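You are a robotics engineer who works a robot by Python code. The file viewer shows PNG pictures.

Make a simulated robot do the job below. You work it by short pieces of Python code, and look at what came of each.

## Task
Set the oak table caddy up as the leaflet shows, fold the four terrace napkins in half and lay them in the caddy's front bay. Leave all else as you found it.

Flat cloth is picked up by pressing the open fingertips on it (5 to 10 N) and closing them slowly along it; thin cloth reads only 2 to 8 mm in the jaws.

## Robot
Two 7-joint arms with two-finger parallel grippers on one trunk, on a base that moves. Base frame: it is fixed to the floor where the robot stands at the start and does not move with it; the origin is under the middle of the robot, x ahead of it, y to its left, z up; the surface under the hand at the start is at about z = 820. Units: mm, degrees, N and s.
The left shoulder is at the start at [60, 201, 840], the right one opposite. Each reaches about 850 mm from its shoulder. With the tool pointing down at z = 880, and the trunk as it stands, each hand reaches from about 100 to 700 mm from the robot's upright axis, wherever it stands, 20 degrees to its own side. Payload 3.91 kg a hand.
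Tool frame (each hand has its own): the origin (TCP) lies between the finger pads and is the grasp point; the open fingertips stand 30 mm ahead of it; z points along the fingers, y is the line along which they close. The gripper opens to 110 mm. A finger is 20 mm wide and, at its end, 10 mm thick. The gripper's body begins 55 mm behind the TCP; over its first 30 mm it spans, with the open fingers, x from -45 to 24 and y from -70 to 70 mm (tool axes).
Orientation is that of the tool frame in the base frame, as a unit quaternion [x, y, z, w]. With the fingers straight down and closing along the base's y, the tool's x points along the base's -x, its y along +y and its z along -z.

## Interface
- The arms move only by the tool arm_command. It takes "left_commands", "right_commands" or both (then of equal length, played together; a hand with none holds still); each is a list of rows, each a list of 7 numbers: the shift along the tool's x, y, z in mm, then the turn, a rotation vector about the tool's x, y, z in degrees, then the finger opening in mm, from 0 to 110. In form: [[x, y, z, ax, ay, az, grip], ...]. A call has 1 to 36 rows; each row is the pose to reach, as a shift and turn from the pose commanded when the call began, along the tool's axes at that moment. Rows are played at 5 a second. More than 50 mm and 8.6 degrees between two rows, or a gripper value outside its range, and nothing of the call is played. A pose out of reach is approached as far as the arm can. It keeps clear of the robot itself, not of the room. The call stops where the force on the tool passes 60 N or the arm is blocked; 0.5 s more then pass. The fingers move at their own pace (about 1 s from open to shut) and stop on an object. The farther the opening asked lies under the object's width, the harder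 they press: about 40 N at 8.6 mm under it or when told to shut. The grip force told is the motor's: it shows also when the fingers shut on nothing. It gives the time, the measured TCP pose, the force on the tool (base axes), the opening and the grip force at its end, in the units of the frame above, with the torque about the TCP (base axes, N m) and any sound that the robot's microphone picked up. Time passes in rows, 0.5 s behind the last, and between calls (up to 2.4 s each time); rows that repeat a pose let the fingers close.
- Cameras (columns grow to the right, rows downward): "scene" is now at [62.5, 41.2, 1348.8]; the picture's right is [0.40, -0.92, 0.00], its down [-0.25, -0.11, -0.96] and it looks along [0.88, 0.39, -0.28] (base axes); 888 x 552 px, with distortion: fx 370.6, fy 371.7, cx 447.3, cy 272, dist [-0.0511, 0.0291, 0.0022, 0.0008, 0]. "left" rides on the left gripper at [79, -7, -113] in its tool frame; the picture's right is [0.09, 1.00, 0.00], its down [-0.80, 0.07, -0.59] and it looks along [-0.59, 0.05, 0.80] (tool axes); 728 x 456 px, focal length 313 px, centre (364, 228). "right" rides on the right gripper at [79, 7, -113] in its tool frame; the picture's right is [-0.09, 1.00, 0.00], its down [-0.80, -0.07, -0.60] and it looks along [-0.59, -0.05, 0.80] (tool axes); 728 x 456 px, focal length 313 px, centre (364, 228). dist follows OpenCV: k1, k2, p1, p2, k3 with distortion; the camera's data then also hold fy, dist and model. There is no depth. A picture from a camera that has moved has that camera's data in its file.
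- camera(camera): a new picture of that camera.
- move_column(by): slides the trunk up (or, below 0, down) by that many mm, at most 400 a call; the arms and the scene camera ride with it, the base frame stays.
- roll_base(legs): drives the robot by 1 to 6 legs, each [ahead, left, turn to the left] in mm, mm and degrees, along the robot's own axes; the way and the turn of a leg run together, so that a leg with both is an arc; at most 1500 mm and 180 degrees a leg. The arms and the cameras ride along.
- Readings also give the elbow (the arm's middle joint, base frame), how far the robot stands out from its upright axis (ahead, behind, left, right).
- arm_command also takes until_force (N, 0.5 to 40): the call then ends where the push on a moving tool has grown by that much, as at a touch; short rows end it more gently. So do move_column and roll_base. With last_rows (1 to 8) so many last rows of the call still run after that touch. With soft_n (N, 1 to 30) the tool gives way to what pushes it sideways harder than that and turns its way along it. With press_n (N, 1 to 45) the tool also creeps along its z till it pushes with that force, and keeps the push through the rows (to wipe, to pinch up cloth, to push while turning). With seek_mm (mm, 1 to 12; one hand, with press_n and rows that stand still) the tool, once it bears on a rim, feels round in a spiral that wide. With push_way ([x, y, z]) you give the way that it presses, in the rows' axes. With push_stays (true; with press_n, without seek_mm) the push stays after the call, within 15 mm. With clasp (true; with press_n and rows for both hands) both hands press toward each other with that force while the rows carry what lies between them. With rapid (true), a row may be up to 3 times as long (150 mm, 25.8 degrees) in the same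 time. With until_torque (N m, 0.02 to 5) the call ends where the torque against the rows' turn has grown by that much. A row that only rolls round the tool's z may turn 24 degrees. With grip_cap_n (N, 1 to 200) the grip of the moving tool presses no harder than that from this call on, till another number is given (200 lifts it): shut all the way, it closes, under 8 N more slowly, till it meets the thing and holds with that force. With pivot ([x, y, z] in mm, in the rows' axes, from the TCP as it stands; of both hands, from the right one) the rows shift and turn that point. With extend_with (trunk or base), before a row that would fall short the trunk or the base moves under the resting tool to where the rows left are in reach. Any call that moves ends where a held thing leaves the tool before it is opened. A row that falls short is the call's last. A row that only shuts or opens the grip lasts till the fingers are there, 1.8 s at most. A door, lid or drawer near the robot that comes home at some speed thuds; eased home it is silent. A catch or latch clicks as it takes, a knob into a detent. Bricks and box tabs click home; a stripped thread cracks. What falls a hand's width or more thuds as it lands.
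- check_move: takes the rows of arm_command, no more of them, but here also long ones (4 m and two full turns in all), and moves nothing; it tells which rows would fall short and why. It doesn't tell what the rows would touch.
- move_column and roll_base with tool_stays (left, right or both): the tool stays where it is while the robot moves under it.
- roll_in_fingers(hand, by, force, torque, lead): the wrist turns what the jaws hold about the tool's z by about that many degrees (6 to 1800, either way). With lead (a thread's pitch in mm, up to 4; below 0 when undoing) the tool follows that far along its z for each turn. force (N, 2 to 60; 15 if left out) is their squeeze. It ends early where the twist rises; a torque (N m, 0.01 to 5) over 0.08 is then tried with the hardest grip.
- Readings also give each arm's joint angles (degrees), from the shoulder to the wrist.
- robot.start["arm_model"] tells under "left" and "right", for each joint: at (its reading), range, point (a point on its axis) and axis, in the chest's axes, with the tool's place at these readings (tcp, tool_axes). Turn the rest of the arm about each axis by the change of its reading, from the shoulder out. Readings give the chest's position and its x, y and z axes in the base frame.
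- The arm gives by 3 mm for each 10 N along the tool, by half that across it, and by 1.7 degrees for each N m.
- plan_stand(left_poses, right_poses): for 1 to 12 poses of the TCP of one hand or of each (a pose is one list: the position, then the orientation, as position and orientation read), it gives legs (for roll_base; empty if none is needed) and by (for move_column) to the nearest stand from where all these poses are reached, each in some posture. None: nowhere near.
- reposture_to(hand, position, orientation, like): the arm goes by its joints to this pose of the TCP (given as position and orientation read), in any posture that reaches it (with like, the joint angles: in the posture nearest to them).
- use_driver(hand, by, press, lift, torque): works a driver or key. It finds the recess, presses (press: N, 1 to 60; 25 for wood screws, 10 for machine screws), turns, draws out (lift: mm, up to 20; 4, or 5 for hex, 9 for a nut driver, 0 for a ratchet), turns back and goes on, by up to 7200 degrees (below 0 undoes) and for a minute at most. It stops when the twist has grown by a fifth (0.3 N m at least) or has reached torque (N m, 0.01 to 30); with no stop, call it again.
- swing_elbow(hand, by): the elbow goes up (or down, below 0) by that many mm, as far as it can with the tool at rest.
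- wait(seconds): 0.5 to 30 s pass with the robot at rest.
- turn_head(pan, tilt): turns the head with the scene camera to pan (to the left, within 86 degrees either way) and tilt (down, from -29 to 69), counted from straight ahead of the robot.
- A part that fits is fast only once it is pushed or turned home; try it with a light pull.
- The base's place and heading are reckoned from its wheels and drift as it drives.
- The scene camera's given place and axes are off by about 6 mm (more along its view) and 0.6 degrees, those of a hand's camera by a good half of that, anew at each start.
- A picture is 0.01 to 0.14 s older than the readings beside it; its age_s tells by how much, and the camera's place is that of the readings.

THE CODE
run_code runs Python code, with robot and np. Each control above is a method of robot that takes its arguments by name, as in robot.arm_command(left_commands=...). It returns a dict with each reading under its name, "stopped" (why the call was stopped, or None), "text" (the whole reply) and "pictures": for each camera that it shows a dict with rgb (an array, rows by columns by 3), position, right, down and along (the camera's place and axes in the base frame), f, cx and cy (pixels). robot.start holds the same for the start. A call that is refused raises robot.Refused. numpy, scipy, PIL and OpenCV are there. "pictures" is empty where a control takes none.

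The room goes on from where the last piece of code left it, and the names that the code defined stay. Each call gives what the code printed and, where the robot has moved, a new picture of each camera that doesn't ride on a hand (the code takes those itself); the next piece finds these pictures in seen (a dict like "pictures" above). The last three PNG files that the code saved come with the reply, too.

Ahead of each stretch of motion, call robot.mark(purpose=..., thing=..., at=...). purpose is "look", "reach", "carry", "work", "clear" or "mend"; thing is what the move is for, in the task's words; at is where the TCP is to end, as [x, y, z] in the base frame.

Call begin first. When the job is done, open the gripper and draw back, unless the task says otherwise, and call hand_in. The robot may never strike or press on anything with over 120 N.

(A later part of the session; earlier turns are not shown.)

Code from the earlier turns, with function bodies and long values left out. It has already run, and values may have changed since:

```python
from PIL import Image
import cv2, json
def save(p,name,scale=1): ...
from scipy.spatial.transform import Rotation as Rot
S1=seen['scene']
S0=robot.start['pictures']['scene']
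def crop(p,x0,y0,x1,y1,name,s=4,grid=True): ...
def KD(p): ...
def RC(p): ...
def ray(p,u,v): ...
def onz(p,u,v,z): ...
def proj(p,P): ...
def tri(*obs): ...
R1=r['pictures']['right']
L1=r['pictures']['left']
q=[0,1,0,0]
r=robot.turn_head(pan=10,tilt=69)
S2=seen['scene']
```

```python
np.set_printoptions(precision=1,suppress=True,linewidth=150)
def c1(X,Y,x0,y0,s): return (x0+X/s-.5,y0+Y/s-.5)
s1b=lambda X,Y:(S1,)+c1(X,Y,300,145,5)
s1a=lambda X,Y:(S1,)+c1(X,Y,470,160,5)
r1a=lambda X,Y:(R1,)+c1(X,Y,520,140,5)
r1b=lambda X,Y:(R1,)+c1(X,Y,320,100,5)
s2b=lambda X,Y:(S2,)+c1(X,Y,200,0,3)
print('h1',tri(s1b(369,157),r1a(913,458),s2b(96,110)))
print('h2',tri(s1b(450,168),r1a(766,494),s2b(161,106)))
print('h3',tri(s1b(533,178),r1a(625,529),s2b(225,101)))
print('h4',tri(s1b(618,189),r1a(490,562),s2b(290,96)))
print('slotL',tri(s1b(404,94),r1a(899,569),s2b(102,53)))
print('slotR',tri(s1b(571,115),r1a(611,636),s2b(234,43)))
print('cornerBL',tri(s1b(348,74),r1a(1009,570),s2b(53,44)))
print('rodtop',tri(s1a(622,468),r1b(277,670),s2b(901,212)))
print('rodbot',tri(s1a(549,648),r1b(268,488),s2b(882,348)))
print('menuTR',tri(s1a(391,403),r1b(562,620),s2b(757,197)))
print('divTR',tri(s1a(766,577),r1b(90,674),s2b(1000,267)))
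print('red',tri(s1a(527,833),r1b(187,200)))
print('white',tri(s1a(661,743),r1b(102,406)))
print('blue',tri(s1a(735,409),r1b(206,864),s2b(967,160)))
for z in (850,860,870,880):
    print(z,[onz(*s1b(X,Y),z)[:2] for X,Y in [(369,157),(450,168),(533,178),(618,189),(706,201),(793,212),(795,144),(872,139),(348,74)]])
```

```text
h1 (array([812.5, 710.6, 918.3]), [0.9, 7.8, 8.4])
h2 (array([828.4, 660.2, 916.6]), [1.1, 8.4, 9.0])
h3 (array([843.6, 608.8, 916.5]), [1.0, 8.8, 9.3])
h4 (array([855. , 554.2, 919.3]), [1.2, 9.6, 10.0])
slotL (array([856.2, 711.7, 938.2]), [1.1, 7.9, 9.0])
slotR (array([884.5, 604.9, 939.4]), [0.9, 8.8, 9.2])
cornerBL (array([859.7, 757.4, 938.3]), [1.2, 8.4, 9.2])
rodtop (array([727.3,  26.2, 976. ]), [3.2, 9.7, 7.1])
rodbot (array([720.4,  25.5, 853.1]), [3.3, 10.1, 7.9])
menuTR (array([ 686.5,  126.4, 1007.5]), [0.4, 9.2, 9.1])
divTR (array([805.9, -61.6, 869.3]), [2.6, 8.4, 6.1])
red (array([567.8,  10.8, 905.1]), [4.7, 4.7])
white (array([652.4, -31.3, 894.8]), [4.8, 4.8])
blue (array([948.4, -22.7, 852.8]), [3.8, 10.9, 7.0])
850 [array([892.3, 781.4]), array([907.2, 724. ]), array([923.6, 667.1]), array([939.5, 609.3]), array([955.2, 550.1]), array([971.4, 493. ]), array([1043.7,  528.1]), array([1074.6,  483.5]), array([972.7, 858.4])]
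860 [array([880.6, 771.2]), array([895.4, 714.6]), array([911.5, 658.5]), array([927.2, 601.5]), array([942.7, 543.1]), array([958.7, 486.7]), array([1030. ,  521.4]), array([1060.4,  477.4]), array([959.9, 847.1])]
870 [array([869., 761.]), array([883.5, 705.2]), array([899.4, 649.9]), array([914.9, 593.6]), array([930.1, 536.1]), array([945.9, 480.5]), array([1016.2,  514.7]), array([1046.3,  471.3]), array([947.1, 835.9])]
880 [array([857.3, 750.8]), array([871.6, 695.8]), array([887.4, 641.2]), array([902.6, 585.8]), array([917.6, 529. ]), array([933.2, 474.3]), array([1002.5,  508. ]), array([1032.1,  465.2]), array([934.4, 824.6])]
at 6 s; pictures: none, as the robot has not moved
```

```python
def mk(png,pos,right,down,along):
    im=np.array(Image.open(png).resize((728,456),Image.LANCZOS))
    return dict(rgb=im,position=np.array(pos),right=np.array(right),down=np.array(down),along=np.array(along),f=312.9,cx=364.,cy=228.)
L0=mk('left.png',[224.5,429.6,1099.2],[-.092,.9957,.0007],[.8008,.0736,.5945],[.5919,.0553,-.8041])
R0=mk('right.png',[365.6,45.4,1166.4],[.0826,.9966,-.0006],[.8019,-.0661,.5939],[.5918,-.0496,-.8046])
# automatic matches on the leaflet: rectify each picture on the leaflet's plane
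A=np.array([417.3,641.6,820.5]);B=np.array([455.3,221.8,820.5]);C=np.array([600.5,233.5,1085.2])
ex=(B-A)/np.linalg.norm(B-A);ey=(C-B)-ex*((C-B)@ex);H=np.linalg.norm(ey);ey/=H;W=np.linalg.norm(B-A);print(W,H)
def rect(p,O,ex,ey,w,h,res,interp=cv2.INTER_CUBIC):
    xs=np.arange(int(w/res))*res;ys=np.arange(int(h/res))*res
    X,Y=np.meshgrid(xs,ys);P=O+X[...,None]*ex+Y[...,None]*ey
    uv=proj(p,P.reshape(-1,3)).reshape(X.shape+(2,)).astype(np.float32)
    return cv2.remap(p['rgb'],uv[...,0],uv[...,1],interp),uv
O=A+ey*(H+20)-ex*20
ims=[rect(p,O,ex,-ey,W+40,H+40,1.0)[0] for p in (S0,S1,S2,R0,R1,L1)]
Image.fromarray(np.vstack([np.hstack(ims[:3]),np.hstack(ims[3:])])).save('a.png')
Image.fromarray(rect(S0,O,ex,-ey,W+40,H+40,.35)[0]).save('b.png')
```

```text
421.5163579269493 302.1323443855973
at 6 s; pictures: a.png, b.png
```

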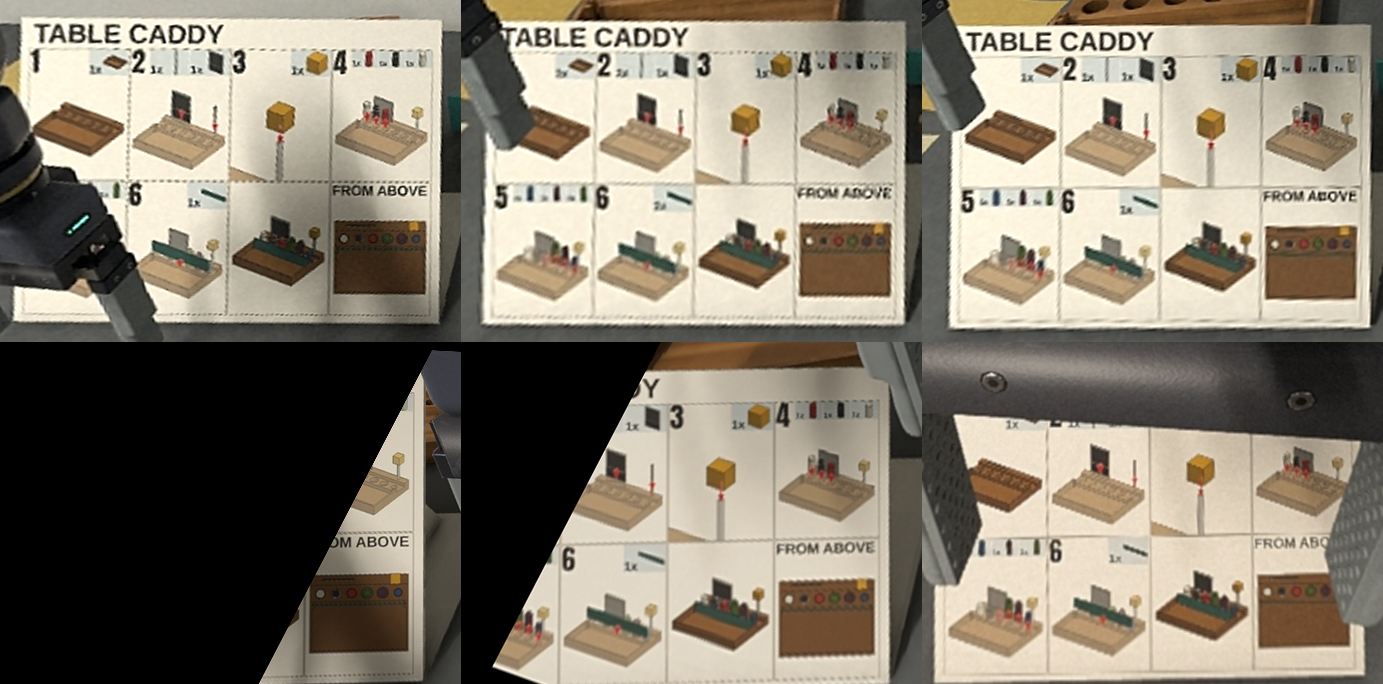

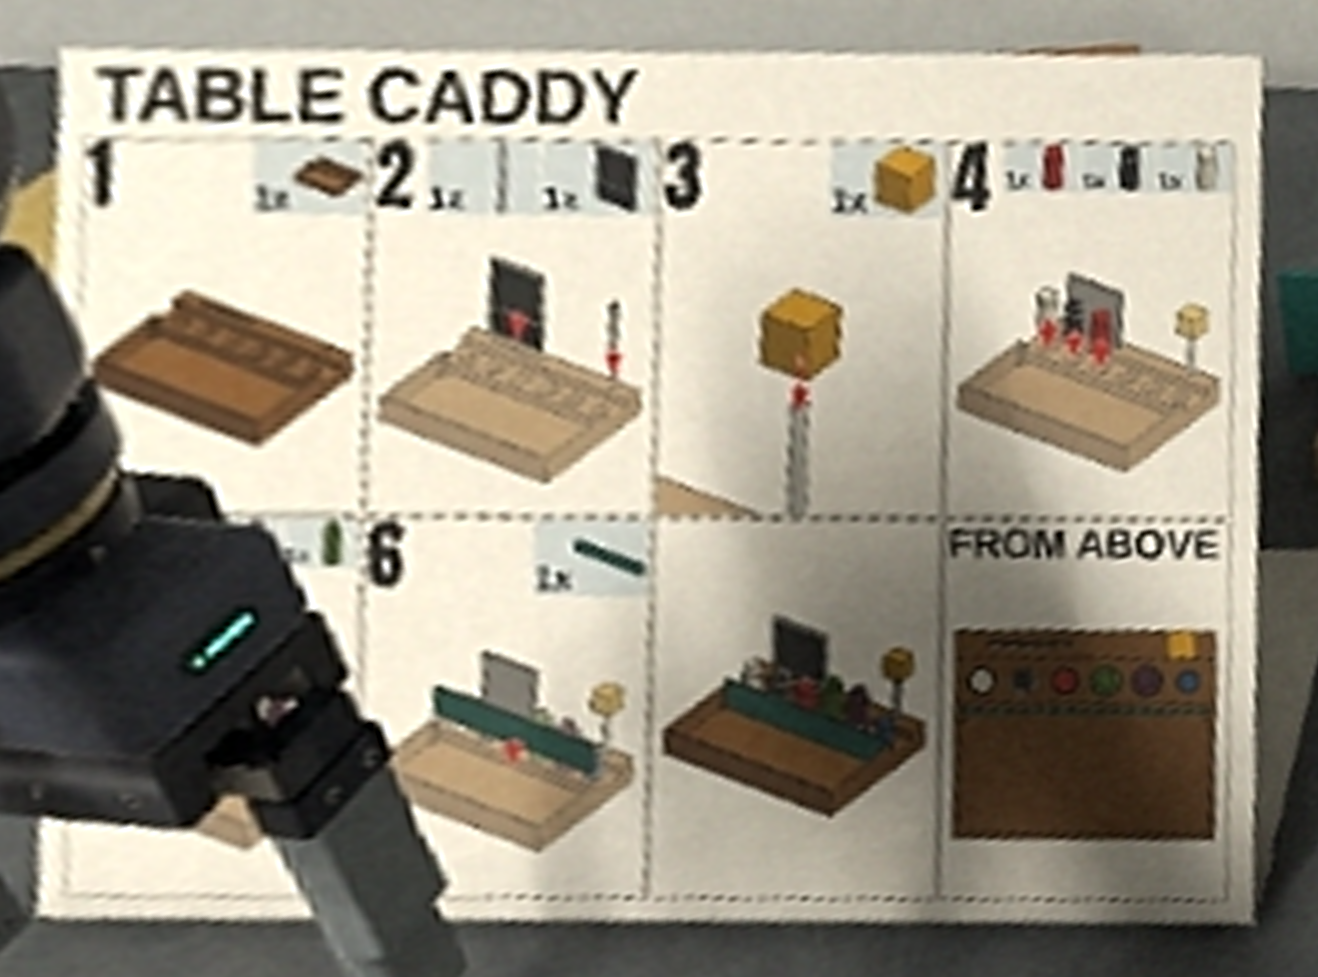

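```python
from scipy.optimize import least_squares
for p,c in ((S0,'scene'),(S1,'scene'),(S2,'scene'),(R0,'right'),(R1,'right'),(L0,'left'),(L1,'left')): p['cam']=c;p['stand']=0
def orth(p):
    U,_,Vt=np.linalg.svd(RC(p));return U@Vt
CAL={c:np.zeros(6) for c in('scene','left','right')}
STAND={0:np.zeros(3)}   # correction per stand: dx,dy,dyaw(deg) about pivot
PIV={0:np.zeros(2)}
def fix(p,cal=None,st=None):
    cal=CAL[p['cam']] if cal is None else cal
    R=orth(p);pos=np.array(p['position'],float)+R.T@cal[:3]
    R=Rot.from_rotvec(np.radians(cal[3:])).as_matrix()@R
    if st is not None:
        Rz=Rot.from_euler('z',st[2],degrees=True).as_matrix();pv=np.r_[PIV[p['stand']],0]
        pos=Rz@(pos-pv)+pv+np.r_[st[:2],0];R=R@Rz.T
    q=dict(p);q.update(position=pos,right=R[0],down=R[1],along=R[2]);return q
def gray(a): return cv2.cvtColor(a,cv2.COLOR_RGB2GRAY).astype(np.float32)
def match(ref,im,x,y,h=16,s=30,thr=.8):
    if min(x,y)<h or y+h>=ref.shape[0] or x+h>=ref.shape[1]: return None
    T=ref[y-h:y+h+1,x-h:x+h+1]
    x0,y0=max(0,x-h-s),max(0,y-h-s)
    I=im[y0:y+h+s+1,x0:x+h+s+1]
    m=cv2.matchTemplate(I,T,cv2.TM_CCOEFF_NORMED);_,v,_,(i,j)=cv2.minMaxLoc(m)
    if v<thr or i in(0,m.shape[1]-1) or j in (0,m.shape[0]-1): return None
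    dx=.5*(m[j,i-1]-m[j,i+1])/(m[j,i-1]-2*v+m[j,i+1]);dy=.5*(m[j-1,i]-m[j+1,i])/(m[j-1,i]-2*v+m[j+1,i])
    return x0+i+h+dx,y0+j+h+dy,v
LEAF=dict(O=O,ex=ex,ey=ey,W=W,H=H)
def leafrect(p): 
    return rect(p,LEAF['O'],LEAF['ex'],-LEAF['ey'],LEAF['W']+40,LEAF['H']+40,1.0)
refc=ims[2]; ref=cv2.GaussianBlur(gray(refc),(0,0),1)
LP=[(98,135),(130,70),(150,68),(192,112),(222,125),(190,150),(290,124),(289,146),(330,70),(252,70),(352,66),(235,70),(392,118),(424,122),(395,160),(365,196),(425,197),(352,232),(422,234),(320,238),(283,240),(285,275),(152,200),(222,203),(190,250),(218,252),(192,285),(48,202),(95,200),(90,255),(125,260),(145,186),(240,186),(340,188),(352,288),(430,290),(110,42),(170,42),(215,42)]
OBS={}  # name -> list of (pic,u,v)
def leafobs(p,use=None,s=30):
    im,uv=leafrect(use or p);g=cv2.GaussianBlur(gray(im),(0,0),1);n=0
    for k,(x,y) in enumerate(LP):
        m=match(ref,g,x,y,s=s,thr=.85)
        if m is None: continue
        u=cv2.getRectSubPix(uv[...,0].copy(),(1,1),(m[0],m[1]))[0,0];v=cv2.getRectSubPix(uv[...,1].copy(),(1,1),(m[0],m[1]))[0,0]
        OBS.setdefault('lf%d'%k,[]).append((p,float(u),float(v)));n+=1
    return n
print([leafobs(p) for p in (S0,S1,S2,R0,R1,L1)])
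OBS.update(h1=[s1b(369,157),r1a(913,458),s2b(96,110)],h2=[s1b(450,168),r1a(766,494),s2b(161,106)],h3=[s1b(533,178),r1a(625,529),s2b(225,101)],h4=[s1b(618,189),r1a(490,562),s2b(290,96)],
 slotL=[s1b(404,94),r1a(899,569),s2b(102,53)],slotR=[s1b(571,115),r1a(611,636),s2b(234,43)],cornerBL=[s1b(348,74),r1a(1009,570),s2b(53,44)],
 rodtop=[s1a(622,468),r1b(277,670),s2b(901,212)],rodbot=[s1a(549,648),r1b(268,488),s2b(882,348)],menuTR=[s1a(391,403),r1b(562,620),s2b(757,197)],divTR=[s1a(766,577),r1b(90,674),s2b(1000,267)],
 red=[s1a(527,833),r1b(187,200),(S0,599.5,472),(R0,528/1.5-.17,351/1.5-.17),(L1,181/1.5,306/1.5)],white=[s1a(661,743),r1b(102,406),(S0,629,447),(L1,170/1.5,354/1.5)],blue=[s1a(735,409),r1b(206,864),s2b(967,160)],
 z_tabFR=[(S1,640,436.5),(S2,568,237),(R0,238/1.5,147/1.5),(R1,366/1.5,91/1.5),(L1,13/1.5,163/1.5)],
 z_cr2=[(S1,254.8,268),(L1,877/1.5,199/1.5),(S2,137,186)],z_cr1=[(S1,194,242.5),(L1,1078/1.5,207/1.5)],z_red3=[(S1,248,194.3),(L1,984/1.5,365/1.5),(S2,77,91)])
SIG={'scene':(6,.6),'left':(3.5,.35),'right':(3.5,.35)}
def BA(OBS,zs=3,verbose=True,sts=(5,.4)):
    names=[n for n in OBS if len(OBS[n])>=2]
    pics={id(o[0]):o[0] for n in names for o in OBS[n]}
    stands=sorted({p['stand'] for p in pics.values()}-{0});cams=list(CAL)
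    X0=[tri(*[(fix(p,st=STAND[p['stand']]),u,v) for p,u,v in OBS[n]])[0] for n in names]
    by={k:[(i,u,v) for i,n in enumerate(names) for p,u,v in OBS[n] if id(p)==k] for k in pics}
    by={k:(np.array([a[0] for a in b]),np.array([a[1:] for a in b])) for k,b in by.items()}
    zi=[i for i,n in enumerate(names) if n.startswith('z_')];li=[i for i,n in enumerate(names) if n.startswith('lf')]
    ns=len(stands)
    x0=np.r_[np.concatenate([CAL[c] for c in cams]),np.concatenate([STAND[s] for s in stands]+[[]]),820.,np.ravel(X0)]
    def un(x): 
        return {c:x[6*i:6*i+6] for i,c in enumerate(cams)},{0:np.zeros(3),**{s:x[18+3*i:21+3*i] for i,s in enumerate(stands)}},x[18+3*ns],x[19+3*ns:].reshape(-1,3)
    def res(x,det=False):
        cal,st,zt,X=un(x);r=[];d={}
        for k,p in pics.items():
            e=(proj(fix(p,cal[p['cam']],st[p['stand']]),X[by[k][0]])-by[k][1]);d[k]=e;r.append(e.ravel()/.5)
        if det: return d
        for c in cams: r.append(cal[c][:3]/SIG[c][0]);r.append(cal[c][3:]/SIG[c][1])
        for s in stands: r.append(st[s]/np.array([20,20,2]))
        r.append([(zt-820)/zs]);r.append((X[zi,2]-zt)/1.)
        return np.concatenate(r)
    s=least_squares(res,x0,loss='soft_l1',x_scale='jac',max_nfev=40)
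    cal,st,zt,X=un(s.x)
    for c in cams: CAL[c]=cal[c].copy()
    for k in stands: STAND[k]=st[k].copy()
    d=res(s.x,True)
    if verbose:
        print({c:np.round(CAL[c],2).tolist() for c in cams},{k:np.round(STAND[k],2).tolist() for k in stands},'ztab',round(zt,1))
        print('rms',[(pics[k]['cam'][0],round(float(np.sqrt((e**2).mean())),2)) for k,e in d.items()])
        print('bad',[(pics[k]['cam'][0],names[i],np.round(ee,1).tolist()) for k,e in d.items() for i,ee in zip(by[k][0],e) if np.linalg.norm(ee)>2])
    return dict(zip(names,X))
PT=BA(OBS)
for n in PT:
    if not n.startswith('lf'): print(n,PT[n])
```

```text
[34, 39, 39, 9, 23, 26]
{'scene': [-4.68, 4.08, -5.82, -0.15, 0.42, 0.54], 'left': [6.44, -3.0, -6.59, 0.55, 0.42, -0.06], 'right': [-1.82, 1.26, 5.43, -0.18, 0.06, -0.04]} {} ztab 818.3
rms [('s', 2.76), ('s', 0.5), ('s', 0.86), ('r', 4.52), ('l', 3.96), ('r', 11.07)]
bad [('s', 'lf0', [3.1, 9.0]), ('s', 'lf1', [1.3, 10.5]), ('s', 'lf7', [0.5, 16.2]), ('s', 'lf19', [-0.3, -2.1]), ('s', 'lf21', [6.3, 5.4]), ('s', 'lf7', [-0.4, 2.9]), ('s', 'lf37', [-0.1, -2.5]), ('s', 'lf0', [2.2, 0.2]), ('s', 'lf7', [2.4, 5.2]), ('s', 'lf37', [-0.8, -2.7]), ('s', 'z_red3', [-0.5, 4.9]), ('r', 'lf2', [11.9, 0.7]), ('r', 'lf7', [-18.9, 19.8]), ('r', 'lf20', [-2.0, 2.0]), ('r', 'lf21', [-0.4, 5.8]), ('r', 'lf27', [21.4, 1.1]), ('r', 'lf28', [-0.3, -11.7]), ('r', 'z_tabFR', [-1.1, -2.9]), ('l', 'lf0', [15.4, 4.3]), ('l', 'lf7', [26.7, -0.5]), ('l', 'lf21', [4.2, 1.7]), ('r', 'lf7', [2.6, 19.2]), ('r', 'lf19', [-1.6, -25.4]), ('r', 'lf20', [31.7, 0.6]), ('r', 'lf21', [0.3, -19.1]), ('r', 'lf33', [-0.2, -17.4])]
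h1 [865.3 782.6 864.1]
h2 [883.1 727.6 862.1]
h3 [900.4 671.8 861.5]
h4 [913.7 612.5 864.2]
slotL [917.3 788.4 882.2]
slotR [951.  672.5 882. ]
cornerBL [920.4 838.3 882.9]
rodtop [721.6  33.2 980.5]
rodbot [718.5  32.5 853.8]
menuTR [694.1 134.1 998.7]
divTR [787.5 -51.6 887.5]
red [569.2  13.4 898.8]
white [646.4 -28.3 899.4]
blue [915.7 -12.  880.3]
z_tabFR [ 435.8 -178.3  818.3]
z_cr2 [387.3 852.1 818.2]
z_cr1 [ 374.4 1102.7  818.2]
z_red3 [ 624.2 1150.3  818.3]
at 6 s; pictures: none, as the robot has not moved
```

```python
for n in ['lf0','lf1','lf2','lf7','lf19','lf20','lf21','lf27','lf28','lf33','lf37','z_red3']: OBS.pop(n,None)
PT=BA(OBS)
for n in PT:
    if not n.startswith('lf'): print(n,PT[n])
F1=fix(S1);F2=fix(S2)
for n,(u,v) in dict(tab_fl=(118,222),tab_fr=(640,437),tab_br=(660,227),leaf_l=(312.5,291),leaf_r=(461.5,346),leaf_back=(488,288),
 green=(511,211),black=(551,229),cube=(577,219),purple=(628,239),blue=(610,256),rack_l=(487,274),rack_r=(598,308),div_r=(615,290)).items():
    print(n,onz(F1,u,v,819))
print('leaftop',tri((fix(S0),471,329.5),(F1,492,220.5),(fix(R1),528,193)))
print([onz(F1,*c1(X,Y,300,145,5),863) for X,Y in [(706,201),(793,212)]],onz(F1,*c1(795,144,300,145,5),882))

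AM=robot.start['arm_model']
def rotm(a,t):
    K=np.array([[0,-a[2],a[1]],[a[2],0,-a[0]],[-a[1],a[0],0]]);return np.eye(3)+np.sin(t)*K+(1-np.cos(t))*K@K
ARM={h:dict(at=np.array(AM[h]['at']),rng=np.array(AM[h]['range']),pt=np.array(AM[h]['point']),ax=np.array([a/np.linalg.norm(a) for a in np.array(AM[h]['axis'])]),tcp=np.array(AM[h]['tcp']),R=np.array(AM[h]['tool_axes']).T) for h in AM}
def fk(h,q):
    A=ARM[h];R=np.eye(3);t=np.zeros(3);pts=[];axs=[]
    for i in range(7):
        p=R@A['pt'][i]+t;a=R@A['ax'][i];pts.append(p);axs.append(a)
        M=rotm(a,np.radians(q[i]-A['at'][i]));R=M@R;t=M@(t-p)+p
    return R@A['tcp']+t,R@A['R'],np.array(pts),np.array(axs)
def ik(h,P,R,q0,n=60,elbow_up=0):
    q=np.array(q0,float);rng=ARM[h]['rng']
    for it in range(n):
        p,Rc,pts,axs=fk(h,q)
        e=np.r_[P-p,200*Rot.from_matrix(R@Rc.T).as_rotvec()]
        if np.linalg.norm(e)<.2 and (not elbow_up or it>n-10): break
        J=np.vstack([np.cross(axs,p-pts).T,200*axs.T])
        dq=J.T@np.linalg.solve(J@J.T+100*np.eye(6),e)
        if elbow_up and it<n-10:
            Je=np.cross(axs,pts[3]-pts)[:,2];Je[3:]=0
            dq+=(np.eye(7)-np.linalg.pinv(J)@J)@Je*elbow_up*5e-4
        dq=np.degrees(dq);m=np.abs(dq).max()
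        if m>15: dq*=15/m
        q=np.clip(q+dq,rng[:,0]+2,rng[:,1]-2)
    p,Rc,pts,axs=fk(h,q)
    return q,np.linalg.norm(np.r_[P-p,200*Rot.from_matrix(R@Rc.T).as_rotvec()])
for h in ARM:
    p,R,pts,axs=fk(h,np.zeros(7));print(h,p,'\n',pts,'\n',np.round(axs*100),'\n',np.round(R*100))
```

```text
{'scene': [-3.91, 2.38, -5.76, 0.12, 0.44, 0.49], 'left': [3.12, -1.35, -4.34, 0.1, 0.34, -0.01], 'right': [-0.86, 0.01, 6.13, -0.36, 0.31, -0.16]} {} ztab 817.9
rms [('s', 0.15), ('s', 0.25), ('s', 0.13), ('l', 0.32), ('r', 0.32), ('r', 0.43)]
bad [('r', 'z_tabFR', [-0.8, -1.8])]
h1 [870.6 787.  854.7]
h2 [888.2 731.3 853. ]
h3 [905.3 674.7 852.6]
h4 [918.  614.5 855.8]
slotL [923.8 793.6 872.1]
slotR [957.  675.9 872.5]
cornerBL [927.7 844.6 872.3]
rodtop [717.8  31.9 980.4]
rodbot [714.6  31.1 853.7]
menuTR [691.1 132.5 998.1]
divTR [782.5 -52.7 888. ]
red [567.2  12.8 897.8]
white [645.4 -29.3 897.7]
blue [910.5 -13.6 879.9]
z_tabFR [ 433.9 -178.8  817.6]
z_cr2 [385.2 848.5 817.9]
z_cr1 [ 371.6 1098.   817.9]
tab_fl [ 315.1 1402.2  819. ]
tab_fr [ 433.3 -180.   819. ]
tab_br [1119.9 -126.5  819. ]
leaf_l [403.4 647.9 819. ]
leaf_r [446.7 226.9 819. ]
leaf_back [635.6 245.2 819. ]
green [963.8 313.  819. ]
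black [942.6 171.8 819. ]
cube [1029.   113.9  819. ]
purple [1013.3  -47.6  819. ]
blue [913.6 -14.9 819. ]
rack_l [679.2 268.1 819. ]
rack_r [710.7 -28.4 819. ]
div_r [792.  -54.4 819. ]
leaftop (array([ 591.5,  239.2, 1084. ]), [0.7, 1.9, 1.2])
[array([925.7, 551.8, 863. ]), array([942.3, 495.8, 863. ])] [986.9 518.1 882. ]
left [ 57.8 492.8 804. ] 
 [[  59.1  145.5 -150.7]
 [  58.9  200.5    0.5]
 [  58.8  235.2   95.8]
 [  58.4  316.   318.2]
 [  58.3  350.2  412. ]
 [  58.   422.8  611.4]
 [  57.9  446.7  677.1]] 
 [[ -0.  34.  94.]
 [  0.  94. -34.]
 [  0. -34. -94.]
 [  0.  94. -34.]
 [  0. -34. -94.]
 [  0.  94. -34.]
 [  0. -34. -94.]] 
 [[100.   0.  -0.]
 [ -0.  94.  34.]
 [  0. -34.  94.]]
right [  57.6 -496.3  802.9] 
 [[  59.1 -146.9 -151. ]
 [  58.9 -202.3    0.1]
 [  58.8 -237.1   95.3]
 [  58.4 -318.6  317.5]
 [  58.3 -352.8  411.2]
 [  57.9 -425.8  610.4]
 [  57.7 -449.9  676.1]] 
 [[  0.  34. -94.]
 [ -0.  94.  34.]
 [ -0. -34.  94.]
 [ -0.  94.  34.]
 [ -0. -34.  94.]
 [ -0.  94.  34.]
 [ -0. -34.  94.]] 
 [[100.  -0.  -0.]
 [ -0.  94. -34.]
 [  0.  34.  94.]]
at 6 s; pictures: none, as the robot has not moved
```

```python
from PIL import ImageDraw
def Q2R(q): return Rot.from_quat(q).as_matrix()
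def overlay(p,lines,x0,y0,x1,y1,name,s=4,pts=None):
    crop(p,x0,y0,x1,y1,name,s);im=Image.open(name);d=ImageDraw.Draw(im)
    for L,col in lines:
        uv=(proj(p,L)-[x0-.5,y0-.5])*s
        d.line([tuple(a) for a in uv],fill=col,width=1)
    for P,col in (pts or []):
        u,v=((proj(p,P)-[x0-.5,y0-.5])*s)[0];d.line([u-4,v,u+4,v],fill=col);d.line([u,v-4,u,v+4],fill=col)
    im.save(name)
def boxl(P,R,lo,hi,col):
    c=np.array([[x,y,z] for x in(lo[0],hi[0]) for y in(lo[1],hi[1]) for z in(lo[2],hi[2])])@R.T+P
    return [(c[[0,1,3,2,0,4,5,7,6,4]],col),(c[[1,5]],col),(c[[3,7]],col),(c[[2,6]],col)]
def gl(P,R,sg):
    return boxl(P,R,[-45,-70,-85],[24,70,-55],'lime')+boxl(P,R,[-10,55,-30],[10,65,30],'red')+boxl(P,R,[-10,-65,-30],[10,-55,30],'red')+boxl(P,R,[64,7*sg-15,-128],[94,7*sg+15,-98],'cyan')+[(np.array([[0,0,0],[0,0,-205]])@R.T+P,'yellow')]
st=robot.start
overlay(fix(S0),gl(np.array(st['right_position']),Q2R(st['right_orientation']),1),500,220,720,500,'a.png',3.5)
overlay(fix(S0),gl(np.array(st['left_position']),Q2R(st['left_orientation']),-1),130,270,320,510,'b.png',4)
overlay(fix(S1),gl(np.array([302.6,436.7,1267.2]),Q2R(st['left_orientation']),-1),170,0,370,240,'c.png',4)
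print(robot.check_move(right_commands=[[0,0,0,0,-20,0,110],[-200,0,0,0,-20,0,110]]))
```

```text
{'stopped': None, 'text': 'right hand would fall short: row 2 (row 2: joint 4 at its end (1 is at the shoulder); short by 64.0 mm and 0.0 degrees; no clear posture reaches the last pose from here; it does with the base 200.0 mm ahead and 0.0 to the left; it does with the tool turned by [20.0, -21.0, 7.0] degrees about the base axes; with extend_with the robot looks for a place from which the rows are in reach)', 'right hand would fall short': 'row 2 (row 2: joint 4 at its end (1 is at the shoulder); short by 64.0 mm and 0.0 degrees; no clear posture reaches the last pose from here; it does with the base 200.0 mm ahead and 0.0 to the left; it does with the tool turned by [20.0, -21.0, 7.0] degrees about the base axes; with extend_with the robot looks for a place from which the rows are in reach)', 'pictures': {}}
at 6 s; pictures: scene, a.png, b.png, c.png
```

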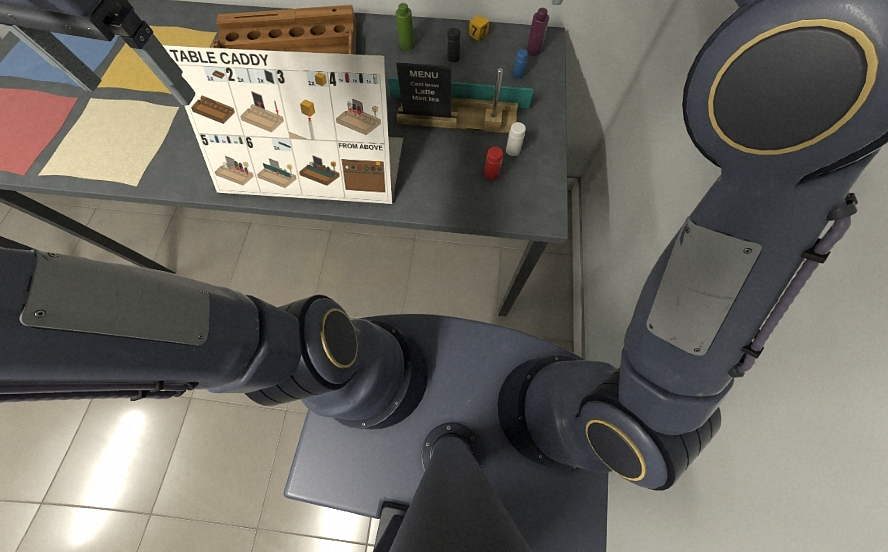

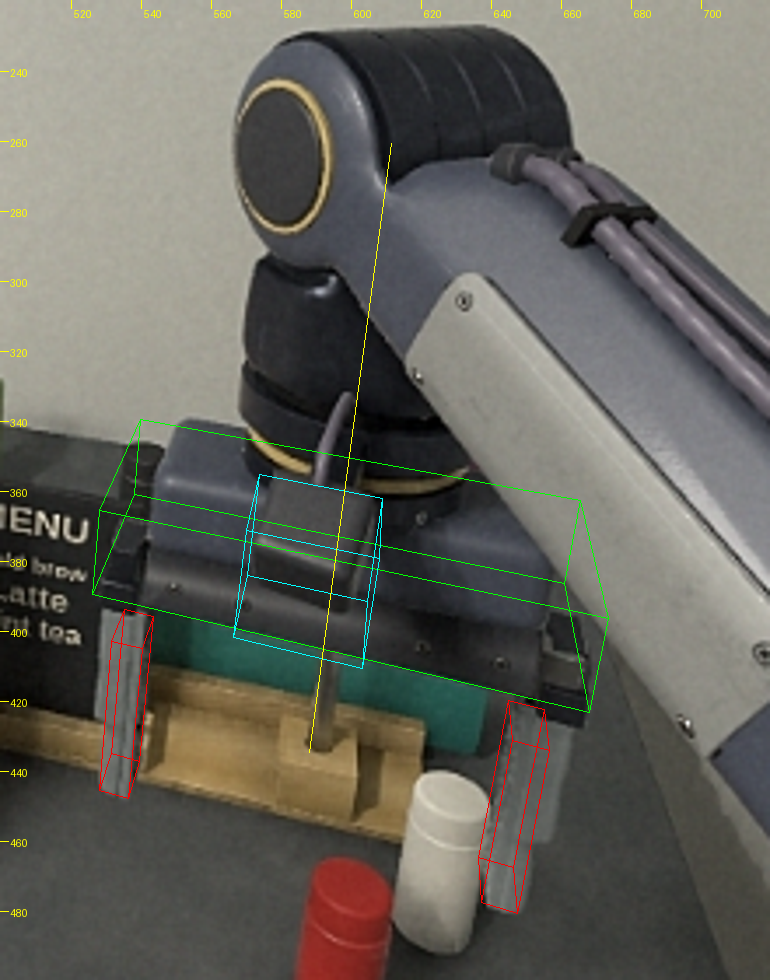

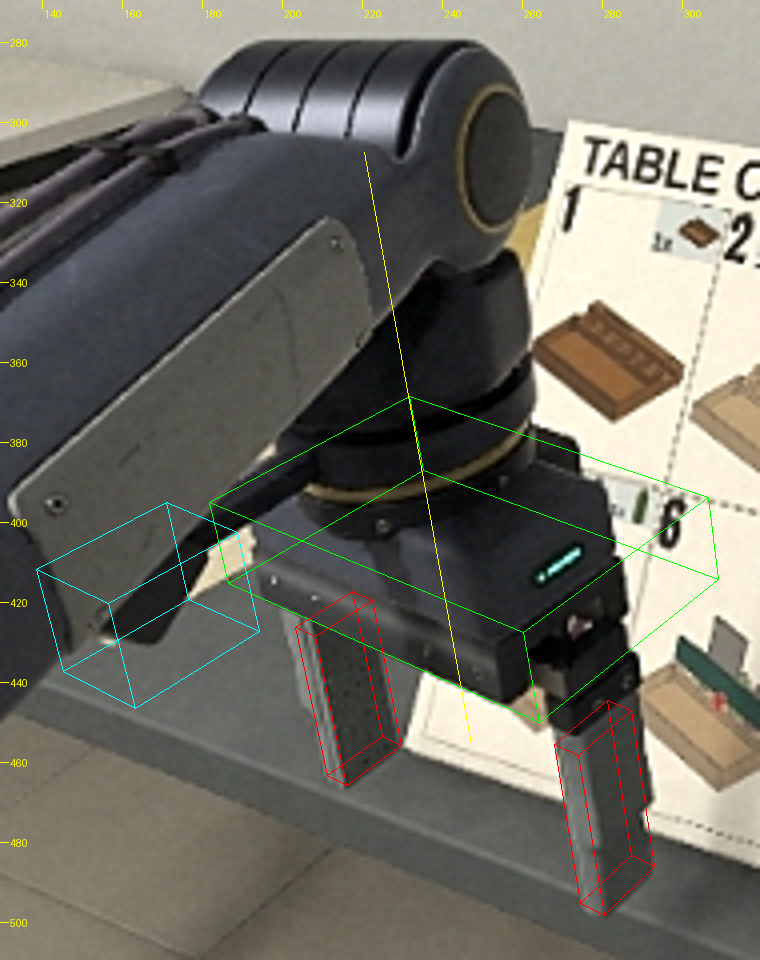

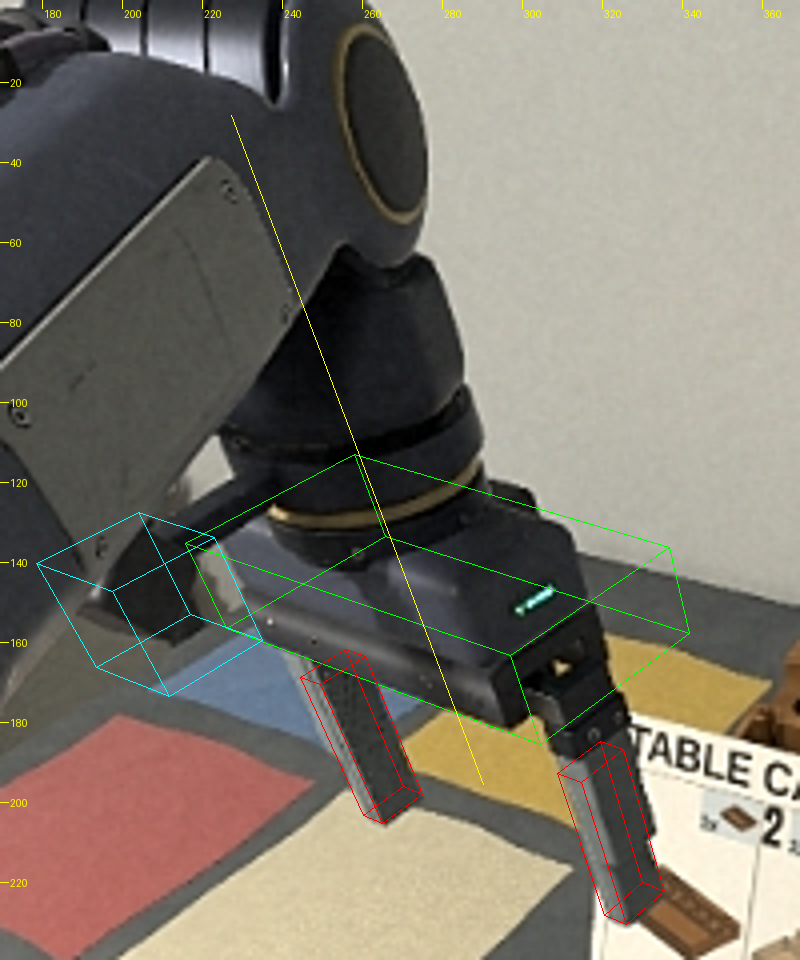

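```python
def Rz(a): return Rot.from_euler('z',a,degrees=True).as_matrix()
def U(a): return np.array([np.cos(np.radians(a)),np.sin(np.radians(a)),0.])
def TR(az,tilt=0,side=0):
    # camera towards -az, fingers lean towards az by tilt
    t=np.radians(tilt);u=U(az);z=u*np.sin(t)+np.array([0,0,-np.cos(t)]);x=-(u*np.cos(t)+np.array([0,0,np.sin(t)]))
    R=np.array([x,np.cross(z,x),z]).T
    return R@Rot.from_euler('x',side,degrees=True).as_matrix()
def box(c,az,half,R=None): return ('b',np.array(c,float),Rz(az) if R is None else R,np.array(half,float))
def cyl(x,y,r,z0,z1): return ('c',np.array([x,y]),r,z0,z1)
def sdf(o,P):
    if o[0]=='b':
        q=np.abs((P-o[1])@o[2])-o[3]
    else:
        q=np.c_[np.linalg.norm(P[:,:2]-o[1],axis=1)-o[2],np.abs(P[:,2]-(o[3]+o[4])/2)-(o[4]-o[3])/2]
    return np.linalg.norm(np.maximum(q,0),axis=1)+np.minimum(q.max(1),0)
lA=np.array([403.4,647.9,819]);lB=np.array([446.7,226.9,819]);lC=np.array([591.5,239.2,1084])
e1=(lA-lB)/np.linalg.norm(lA-lB);e2=(lC-lB);e2-=e1*(e2@e1);lh=np.linalg.norm(e2);e2/=lh;e3=np.cross(e1,e2)
WORLD=dict(table=box([718,635,798],4.2,[345,795,20]),leaflet=box((lA+lB)/2+e2*lh/2,0,[213,lh/2+1,4],np.array([e1,e2,e3]).T),
 caddy=box([840,632,836],16,[143,180,18]),tier=box([960,667,845],16,[17,180,27]),
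 card=box([688,192,912],5,[3,61,86]),divider=box([768,118,854],5,[4,171,34]),rack=box([730,124,835],5,[42,150,18]),rod=cyl(717,32,6,820,981),
 red=cyl(567,13,20,818,898),white=cyl(645,-29,20,818,898),black=cyl(943,172,18,818,898),blue=cyl(912,-14,16,818,881),green=cyl(964,313,21,818,945),purple=cyl(1013,-48,22,818,945),cube=box([1032,113,840],45,[23,23,23]),
 wall=box([1240,600,1000],4.2,[60,1500,1000]))
def grid(lo,hi,st):
    g=[np.linspace(a,b,max(2,int(np.ceil((b-a)/st))+1)) for a,b in zip(lo,hi)]
    P=np.array(np.meshgrid(*g)).reshape(3,-1).T
    return P[((P==lo)|(P==hi)).any(1)]
def toolpts(h,w):
    sg=1 if h=='right' else -1
    d=dict(body=np.vstack([grid([-45,-62,-110],[24,62,-55],10),grid([-20,-w/2-15,-75],[24,w/2+15,-50],10)]),cam=grid([64,7*sg-15,-130],[96,7*sg+15,-100],10))
    f=np.vstack([grid([-10,w/2,5],[10,w/2+10,30],5),grid([-10,w/2,-50],[10,w/2+15,5],5)])
    d['fing']=np.vstack([f,f*[1,-1,1]]);return d
def chest(stand,zc=1140):
    R=Rz(stand[2]);return np.array([stand[0],stand[1],zc])+R@[1.5,.7,0],R
def armpts(h,q,ch):
    p,R,pts,_=fk(h,q);pts=pts@ch[1].T+ch[0];p=ch[1]@p+ch[0];R=ch[1]@R
    t=np.linspace(0,1,14)[:,None]
    return p,R,dict(upper=(pts[1]+(pts[3]-pts[1])*t,62),fore=(pts[3]+(pts[5]-pts[3])*t,56),wrist=(pts[5]+R[:,2]*t*85,45)),pts
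def clear(h,q,ch,w=60,skip=(),world=None,n=3):
    p,R,caps,pts=armpts(h,q,ch);out=[]
    caps.update({k:(v@R.T+p,0) for k,v in toolpts(h,w).items()})
    for on,o in (world or WORLD).items():
        for k,(P,r) in caps.items():
            if on in skip and k=='fing': continue
            out.append((round(float(sdf(o,P).min()-r)),k,on))
    return sorted(out)[:n]
def solve(h,P,R,ch,q0=None,up=1):
    if q0 is None: q0=ARM[h]['at']
    return ik(h,ch[1].T@(np.array(P,float)-ch[0]),ch[1].T@R,q0,elbow_up=up)
def test(h,stand,L,world=None,zc=1140):
    ch=chest(stand,zc);print('stand',stand,'shoulder',ch[0]+ch[1]@ARM[h]['pt'][1])
    for n,P,R,w,skip in L:
        q,e=solve(h,P,R,ch);print('%-9s'%n,np.round(q).astype(int),'err %.0f'%e,clear(h,q,ch,w,skip,world))
LA=[('rodpick',[717,32,965],TR(-30,15),30,['rod']),('rodplace',[1000,526,1020],TR(10,15),30,[]),('cardpick',[688,192,985],TR(-85,0),30,['card']),('cardpick',[688,192,985],TR(95,0),30,['card']),
('cardplace',[940,735,1040],TR(106,0),30,[]),('cardplace',[940,735,1040],TR(106,15),30,[]),('cardplace',[940,735,1040],TR(-74,0),30,[])]
test('right',(240,640,20),LA)
LB=[('rodpick',[717,32,965],TR(-30,20),30,['rod']),('rodplace',[1000,526,1020],TR(20,20),30,[]),('cubepick',[1032,113,852],TR(-45,20),70,['cube']),('cubepick',[1032,113,852],TR(45,20),70,['cube']),('cubeplace',[1000,526,1030],TR(16,20),70,[]),
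('red',[567,13,888],TR(-40,30),60,['red']),('white',[645,-29,888],TR(-40,30),60,['white']),('black',[943,172,888],TR(-10,30),60,['black']),('blue',[912,-14,872],TR(-25,30),60,['blue']),('purple',[1013,-48,915],TR(-25,35),60,['purple']),('green',[964,313,915],TR(5,30),60,['green']),
('h1',[871,787,898],TR(35,30),50,[]),('h1up',[871,787,950],TR(35,30),50,[]),('h6',[957,502,882],TR(20,30),50,[]),('divpick',[768,118,885],TR(95,0),30,['divider']),('divplace',[880,640,895],TR(106,0),30,[])]
test('right',(240,440,20),LB)
```

```text
stand (240, 640, 20) shoulder [ 365.7  471.2 1140.1]
rodpick   [ 56  34 -27  76  24  41 -39] err 0 [(33, 'body', 'rod'), (36, 'body', 'card'), (57, 'fing', 'divider')]
rodplace  [  5  54 -16  50  -6  57  -3] err 0 [(87, 'upper', 'leaflet'), (116, 'fing', 'tier'), (134, 'fing', 'caddy')]
cardpick  [ 29  24 -37  97   7  46  39] err 0 [(37, 'body', 'card'), (42, 'body', 'leaflet'), (62, 'wrist', 'card')]
cardpick  [  34   22  -31   97    2   45 -138] err 0 [(29, 'body', 'leaflet'), (37, 'body', 'card'), (62, 'wrist', 'card')]
cardplace [ -8  73  -1  20 -19  90 -78] err 0 [(53, 'upper', 'leaflet'), (137, 'fore', 'leaflet'), (138, 'fing', 'tier')]
cardplace [ -3  69  -1  26  -4  84 -83] err 0 [(59, 'upper', 'leaflet'), (136, 'fing', 'tier'), (150, 'fore', 'leaflet')]
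cardplace [-10  74 -17  20  -3  89  99] err 0 [(55, 'upper', 'leaflet'), (137, 'fore', 'leaflet'), (138, 'fing', 'tier')]
stand (240, 440, 20) shoulder [ 365.7  271.2 1140.1]
rodpick   [ 32  19 -25 114  -9  13   3] err 0 [(32, 'body', 'card'), (33, 'body', 'rod'), (57, 'fing', 'divider')]
rodplace  [ -8  67 -12  36 -11  58   6] err 0 [(77, 'upper', 'leaflet'), (116, 'fing', 'tier'), (134, 'fing', 'caddy')]
cubepick  [ 27  77 -17  26 -15  52  42] err 0 [(2, 'fing', 'table'), (8, 'upper', 'leaflet'), (16, 'cam', 'black')]
cubepick  [ 39  88   6   4  -3  76 -68] err 82 [(-22, 'upper', 'leaflet'), (-20, 'fing', 'table'), (-17, 'body', 'cube')]
cubeplace [ -9  67 -13  35 -12  60  11] err 0 [(79, 'upper', 'leaflet'), (126, 'fing', 'tier'), (144, 'fing', 'caddy')]
red       [ 115   33   42  137 -162   32  131] err 2 [(32, 'body', 'red'), (39, 'fing', 'table'), (45, 'fing', 'white')]
white     [ 41  33 -35 122 -35 -23  32] err 0 [(18, 'fing', 'rack'), (25, 'body', 'rod'), (30, 'body', 'red')]
black     [ 21  50 -16  82 -29   9  26] err 0 [(33, 'body', 'black'), (39, 'fing', 'table'), (43, 'fing', 'cube')]
blue      [ 43  50  -9  73 -15  12   8] err 0 [(23, 'fing', 'table'), (24, 'cam', 'divider'), (35, 'body', 'blue')]
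purple    [ 42  61 -11  42  -5  28   1] err 0 [(13, 'body', 'purple'), (38, 'wrist', 'purple'), (63, 'cam', 'blue')]
green     [  8  53 -14  80 -26  14  19] err 0 [(14, 'body', 'green'), (39, 'wrist', 'green'), (66, 'fing', 'table')]
h1        [-26  90  -9  32 -22  39  23] err 0 [(5, 'fing', 'tier'), (13, 'fing', 'caddy'), (35, 'upper', 'leaflet')]
h1up      [-28  84  -9  34 -20  43  21] err 0 [(50, 'fing', 'tier'), (59, 'upper', 'leaflet'), (65, 'fing', 'caddy')]
h6        [ -5  67 -13  68 -27  17  21] err 0 [(-3, 'fing', 'caddy'), (6, 'fing', 'tier'), (33, 'fing', 'table')]
divpick   [  32   38  -13   96  -13   33 -106] err 0 [(2, 'fing', 'rack'), (8, 'body', 'card'), (28, 'wrist', 'card')]
divplace  [-14  87  -3  25 -17  74 -67] err 0 [(11, 'fing', 'caddy'), (25, 'upper', 'leaflet'), (41, 'fing', 'tier')]
at 6 s; pictures: none, as the robot has not moved
```

```python
np.set_printoptions(precision=1,suppress=True,linewidth=150)
LAST={}
def upd(r):
    LAST.update({k:v for k,v in r.items() if k!='pictures'});return r
def brief(r,hs=('right',)):
    print('t',r['t'],'stopped:',r['stopped'],'base',r.get('robot x, y, heading'),'chest z',r['chest position'][2])
    for h in hs: print(' ',h,r[h+'_position'],r[h+'_orientation'],'F',r[h+'_force'],'T',r[h+'_ft_torque'],'w',r[h+'_grip_width'],r[h+'_gripper_force'],'q',r[h+'_joint angles'])
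    known=set(robot.start)
    for k in r:
        if k not in known: print('  ',k,':',r[k])
    ex=[l for l in r['text'].split('\n') if ':' not in l]
    if ex: print(ex)
def leg_to(cur,tgt):
    th=tgt[2]-cur[2];d=np.array([tgt[0]-cur[0],tgt[1]-cur[1],0.])
    s=np.sinc(np.radians(th)/2/np.pi);v=Rz(-cur[2]-th/2)@d/s
    return [float(v[0]),float(v[1]),float(th)]
robot.mark(purpose="reach", thing="menu card", at=[615,907,1358])
upd(robot.move_column(by=24))
upd(robot.turn_head(pan=-28,tilt=55))
lg=leg_to([-.2,.5,-.1],[212,720,20]);print(lg)
r=upd(robot.roll_base(legs=[lg]));brief(r,('left','right'))
```

```text
[335.0451762833349, 675.470565496514, 20.1]
t 19.2 stopped: stopped in leg 1: the robot was blocked (trunk on something outside, right, 0.90 m up); the commanded pose is now the measured one base [208.1, 691.8, 19.8] chest z 1143.4
  left [346.2, 1208.8, 1291.0] [-0.174, 0.985, -0.001, -0.001] F [-0.1, -0.2, 0.0] T [0.03, 0.01, 0.01] w 110.0 0.1 q [20.7, -7.1, -1.2, 82.8, -18.8, 96.2, -25.2]
  right [613.6, 882.4, 1358.2] [-0.174, 0.985, -0.002, -0.001] F [0.2, -0.6, -0.3] T [0.1, 0.04, -0.01] w 110.0 0.1 q [-41.9, 41.7, 5.9, 37.2, -19.4, 115.1, 40.4]
   stops so far : 1
   stopped in leg 1 : the robot was blocked (trunk on something outside, right, 0.90 m up); the commanded pose is now the measured one
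at 19 s; pictures: scene
```

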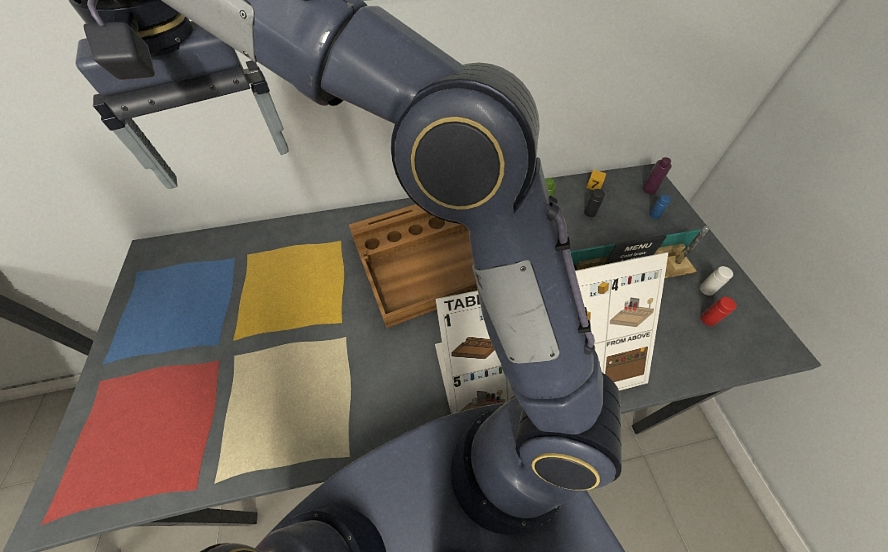

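```python
CUR=[1];STAND[1]=np.zeros(3);PIV[1]=np.array([208.,692.])
PICS={}
def shot(c,name=None):
    r=upd(robot.camera(camera=c));p=r['pictures'][c];p['cam']=c;p['stand']=CUR[0]
    for h in('left','right'): p[h+'P']=np.array(r[h+'_position']);p[h+'R']=Q2R(r[h+'_orientation']);p[h+'w']=r[h+'_grip_width']
    if name: PICS[name]=p
    return p
S3=shot('scene','S3');R3=shot('right','R3');L3=shot('left','L3')
lD=lA+e2*lh
ll=[(np.array([lA,lB,lC,lD,lA]),'red')]
pts=[(PT[n],'cyan') for n in PT if not n.startswith('lf')]
overlay(fix(S3),ll,330,140,830,440,'a.png',2.5,pts)
overlay(fix(R3),ll,0,0,728,330,'b.png',2,pts)
save(L3,'c.png',1.5)
```

```text
Traceback (most recent call last):
  File "code15", line 9, in <module>
    S3=shot('scene','S3');R3=shot('right','R3');L3=shot('left','L3')
  File "code15", line 6, in shot
    for h in('left','right'): p[h+'P']=np.array(r[h+'_position']);p[h+'R']=Q2R(r[h+'_orientation']);p[h+'w']=r[h+'_grip_width']
                                                ~^^^^^^^^^^^^^^^
KeyError: 'left_position'
at 19 s; pictures: none, as the robot has not moved
```

```python
def shot(c,name=None):
    r=robot.camera(camera=c);p=r['pictures'][c];p['cam']=c;p['stand']=CUR[0]
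    for h in('left','right'): p[h+'P']=np.array(LAST[h+'_position']);p[h+'R']=Q2R(LAST[h+'_orientation']);p[h+'w']=LAST[h+'_grip_width']
    if name: PICS[name]=p
    return p
print(robot.camera(camera='left')['text'])
S3=shot('scene','S3');R3=shot('right','R3');L3=shot('left','L3')
lD=lA+e2*lh
ll=[(np.array([lA,lB,lC,lD,lA]),'red')]
pts=[(PT[n],'cyan') for n in PT if not n.startswith('lf')]
overlay(fix(S3),ll,330,140,830,440,'a.png',2.5,pts)
overlay(fix(R3),ll,0,0,728,330,'b.png',2,pts)
save(L3,'c.png',1.5)
```

```text
taken
at 19 s; pictures: a.png, b.png, c.png
```

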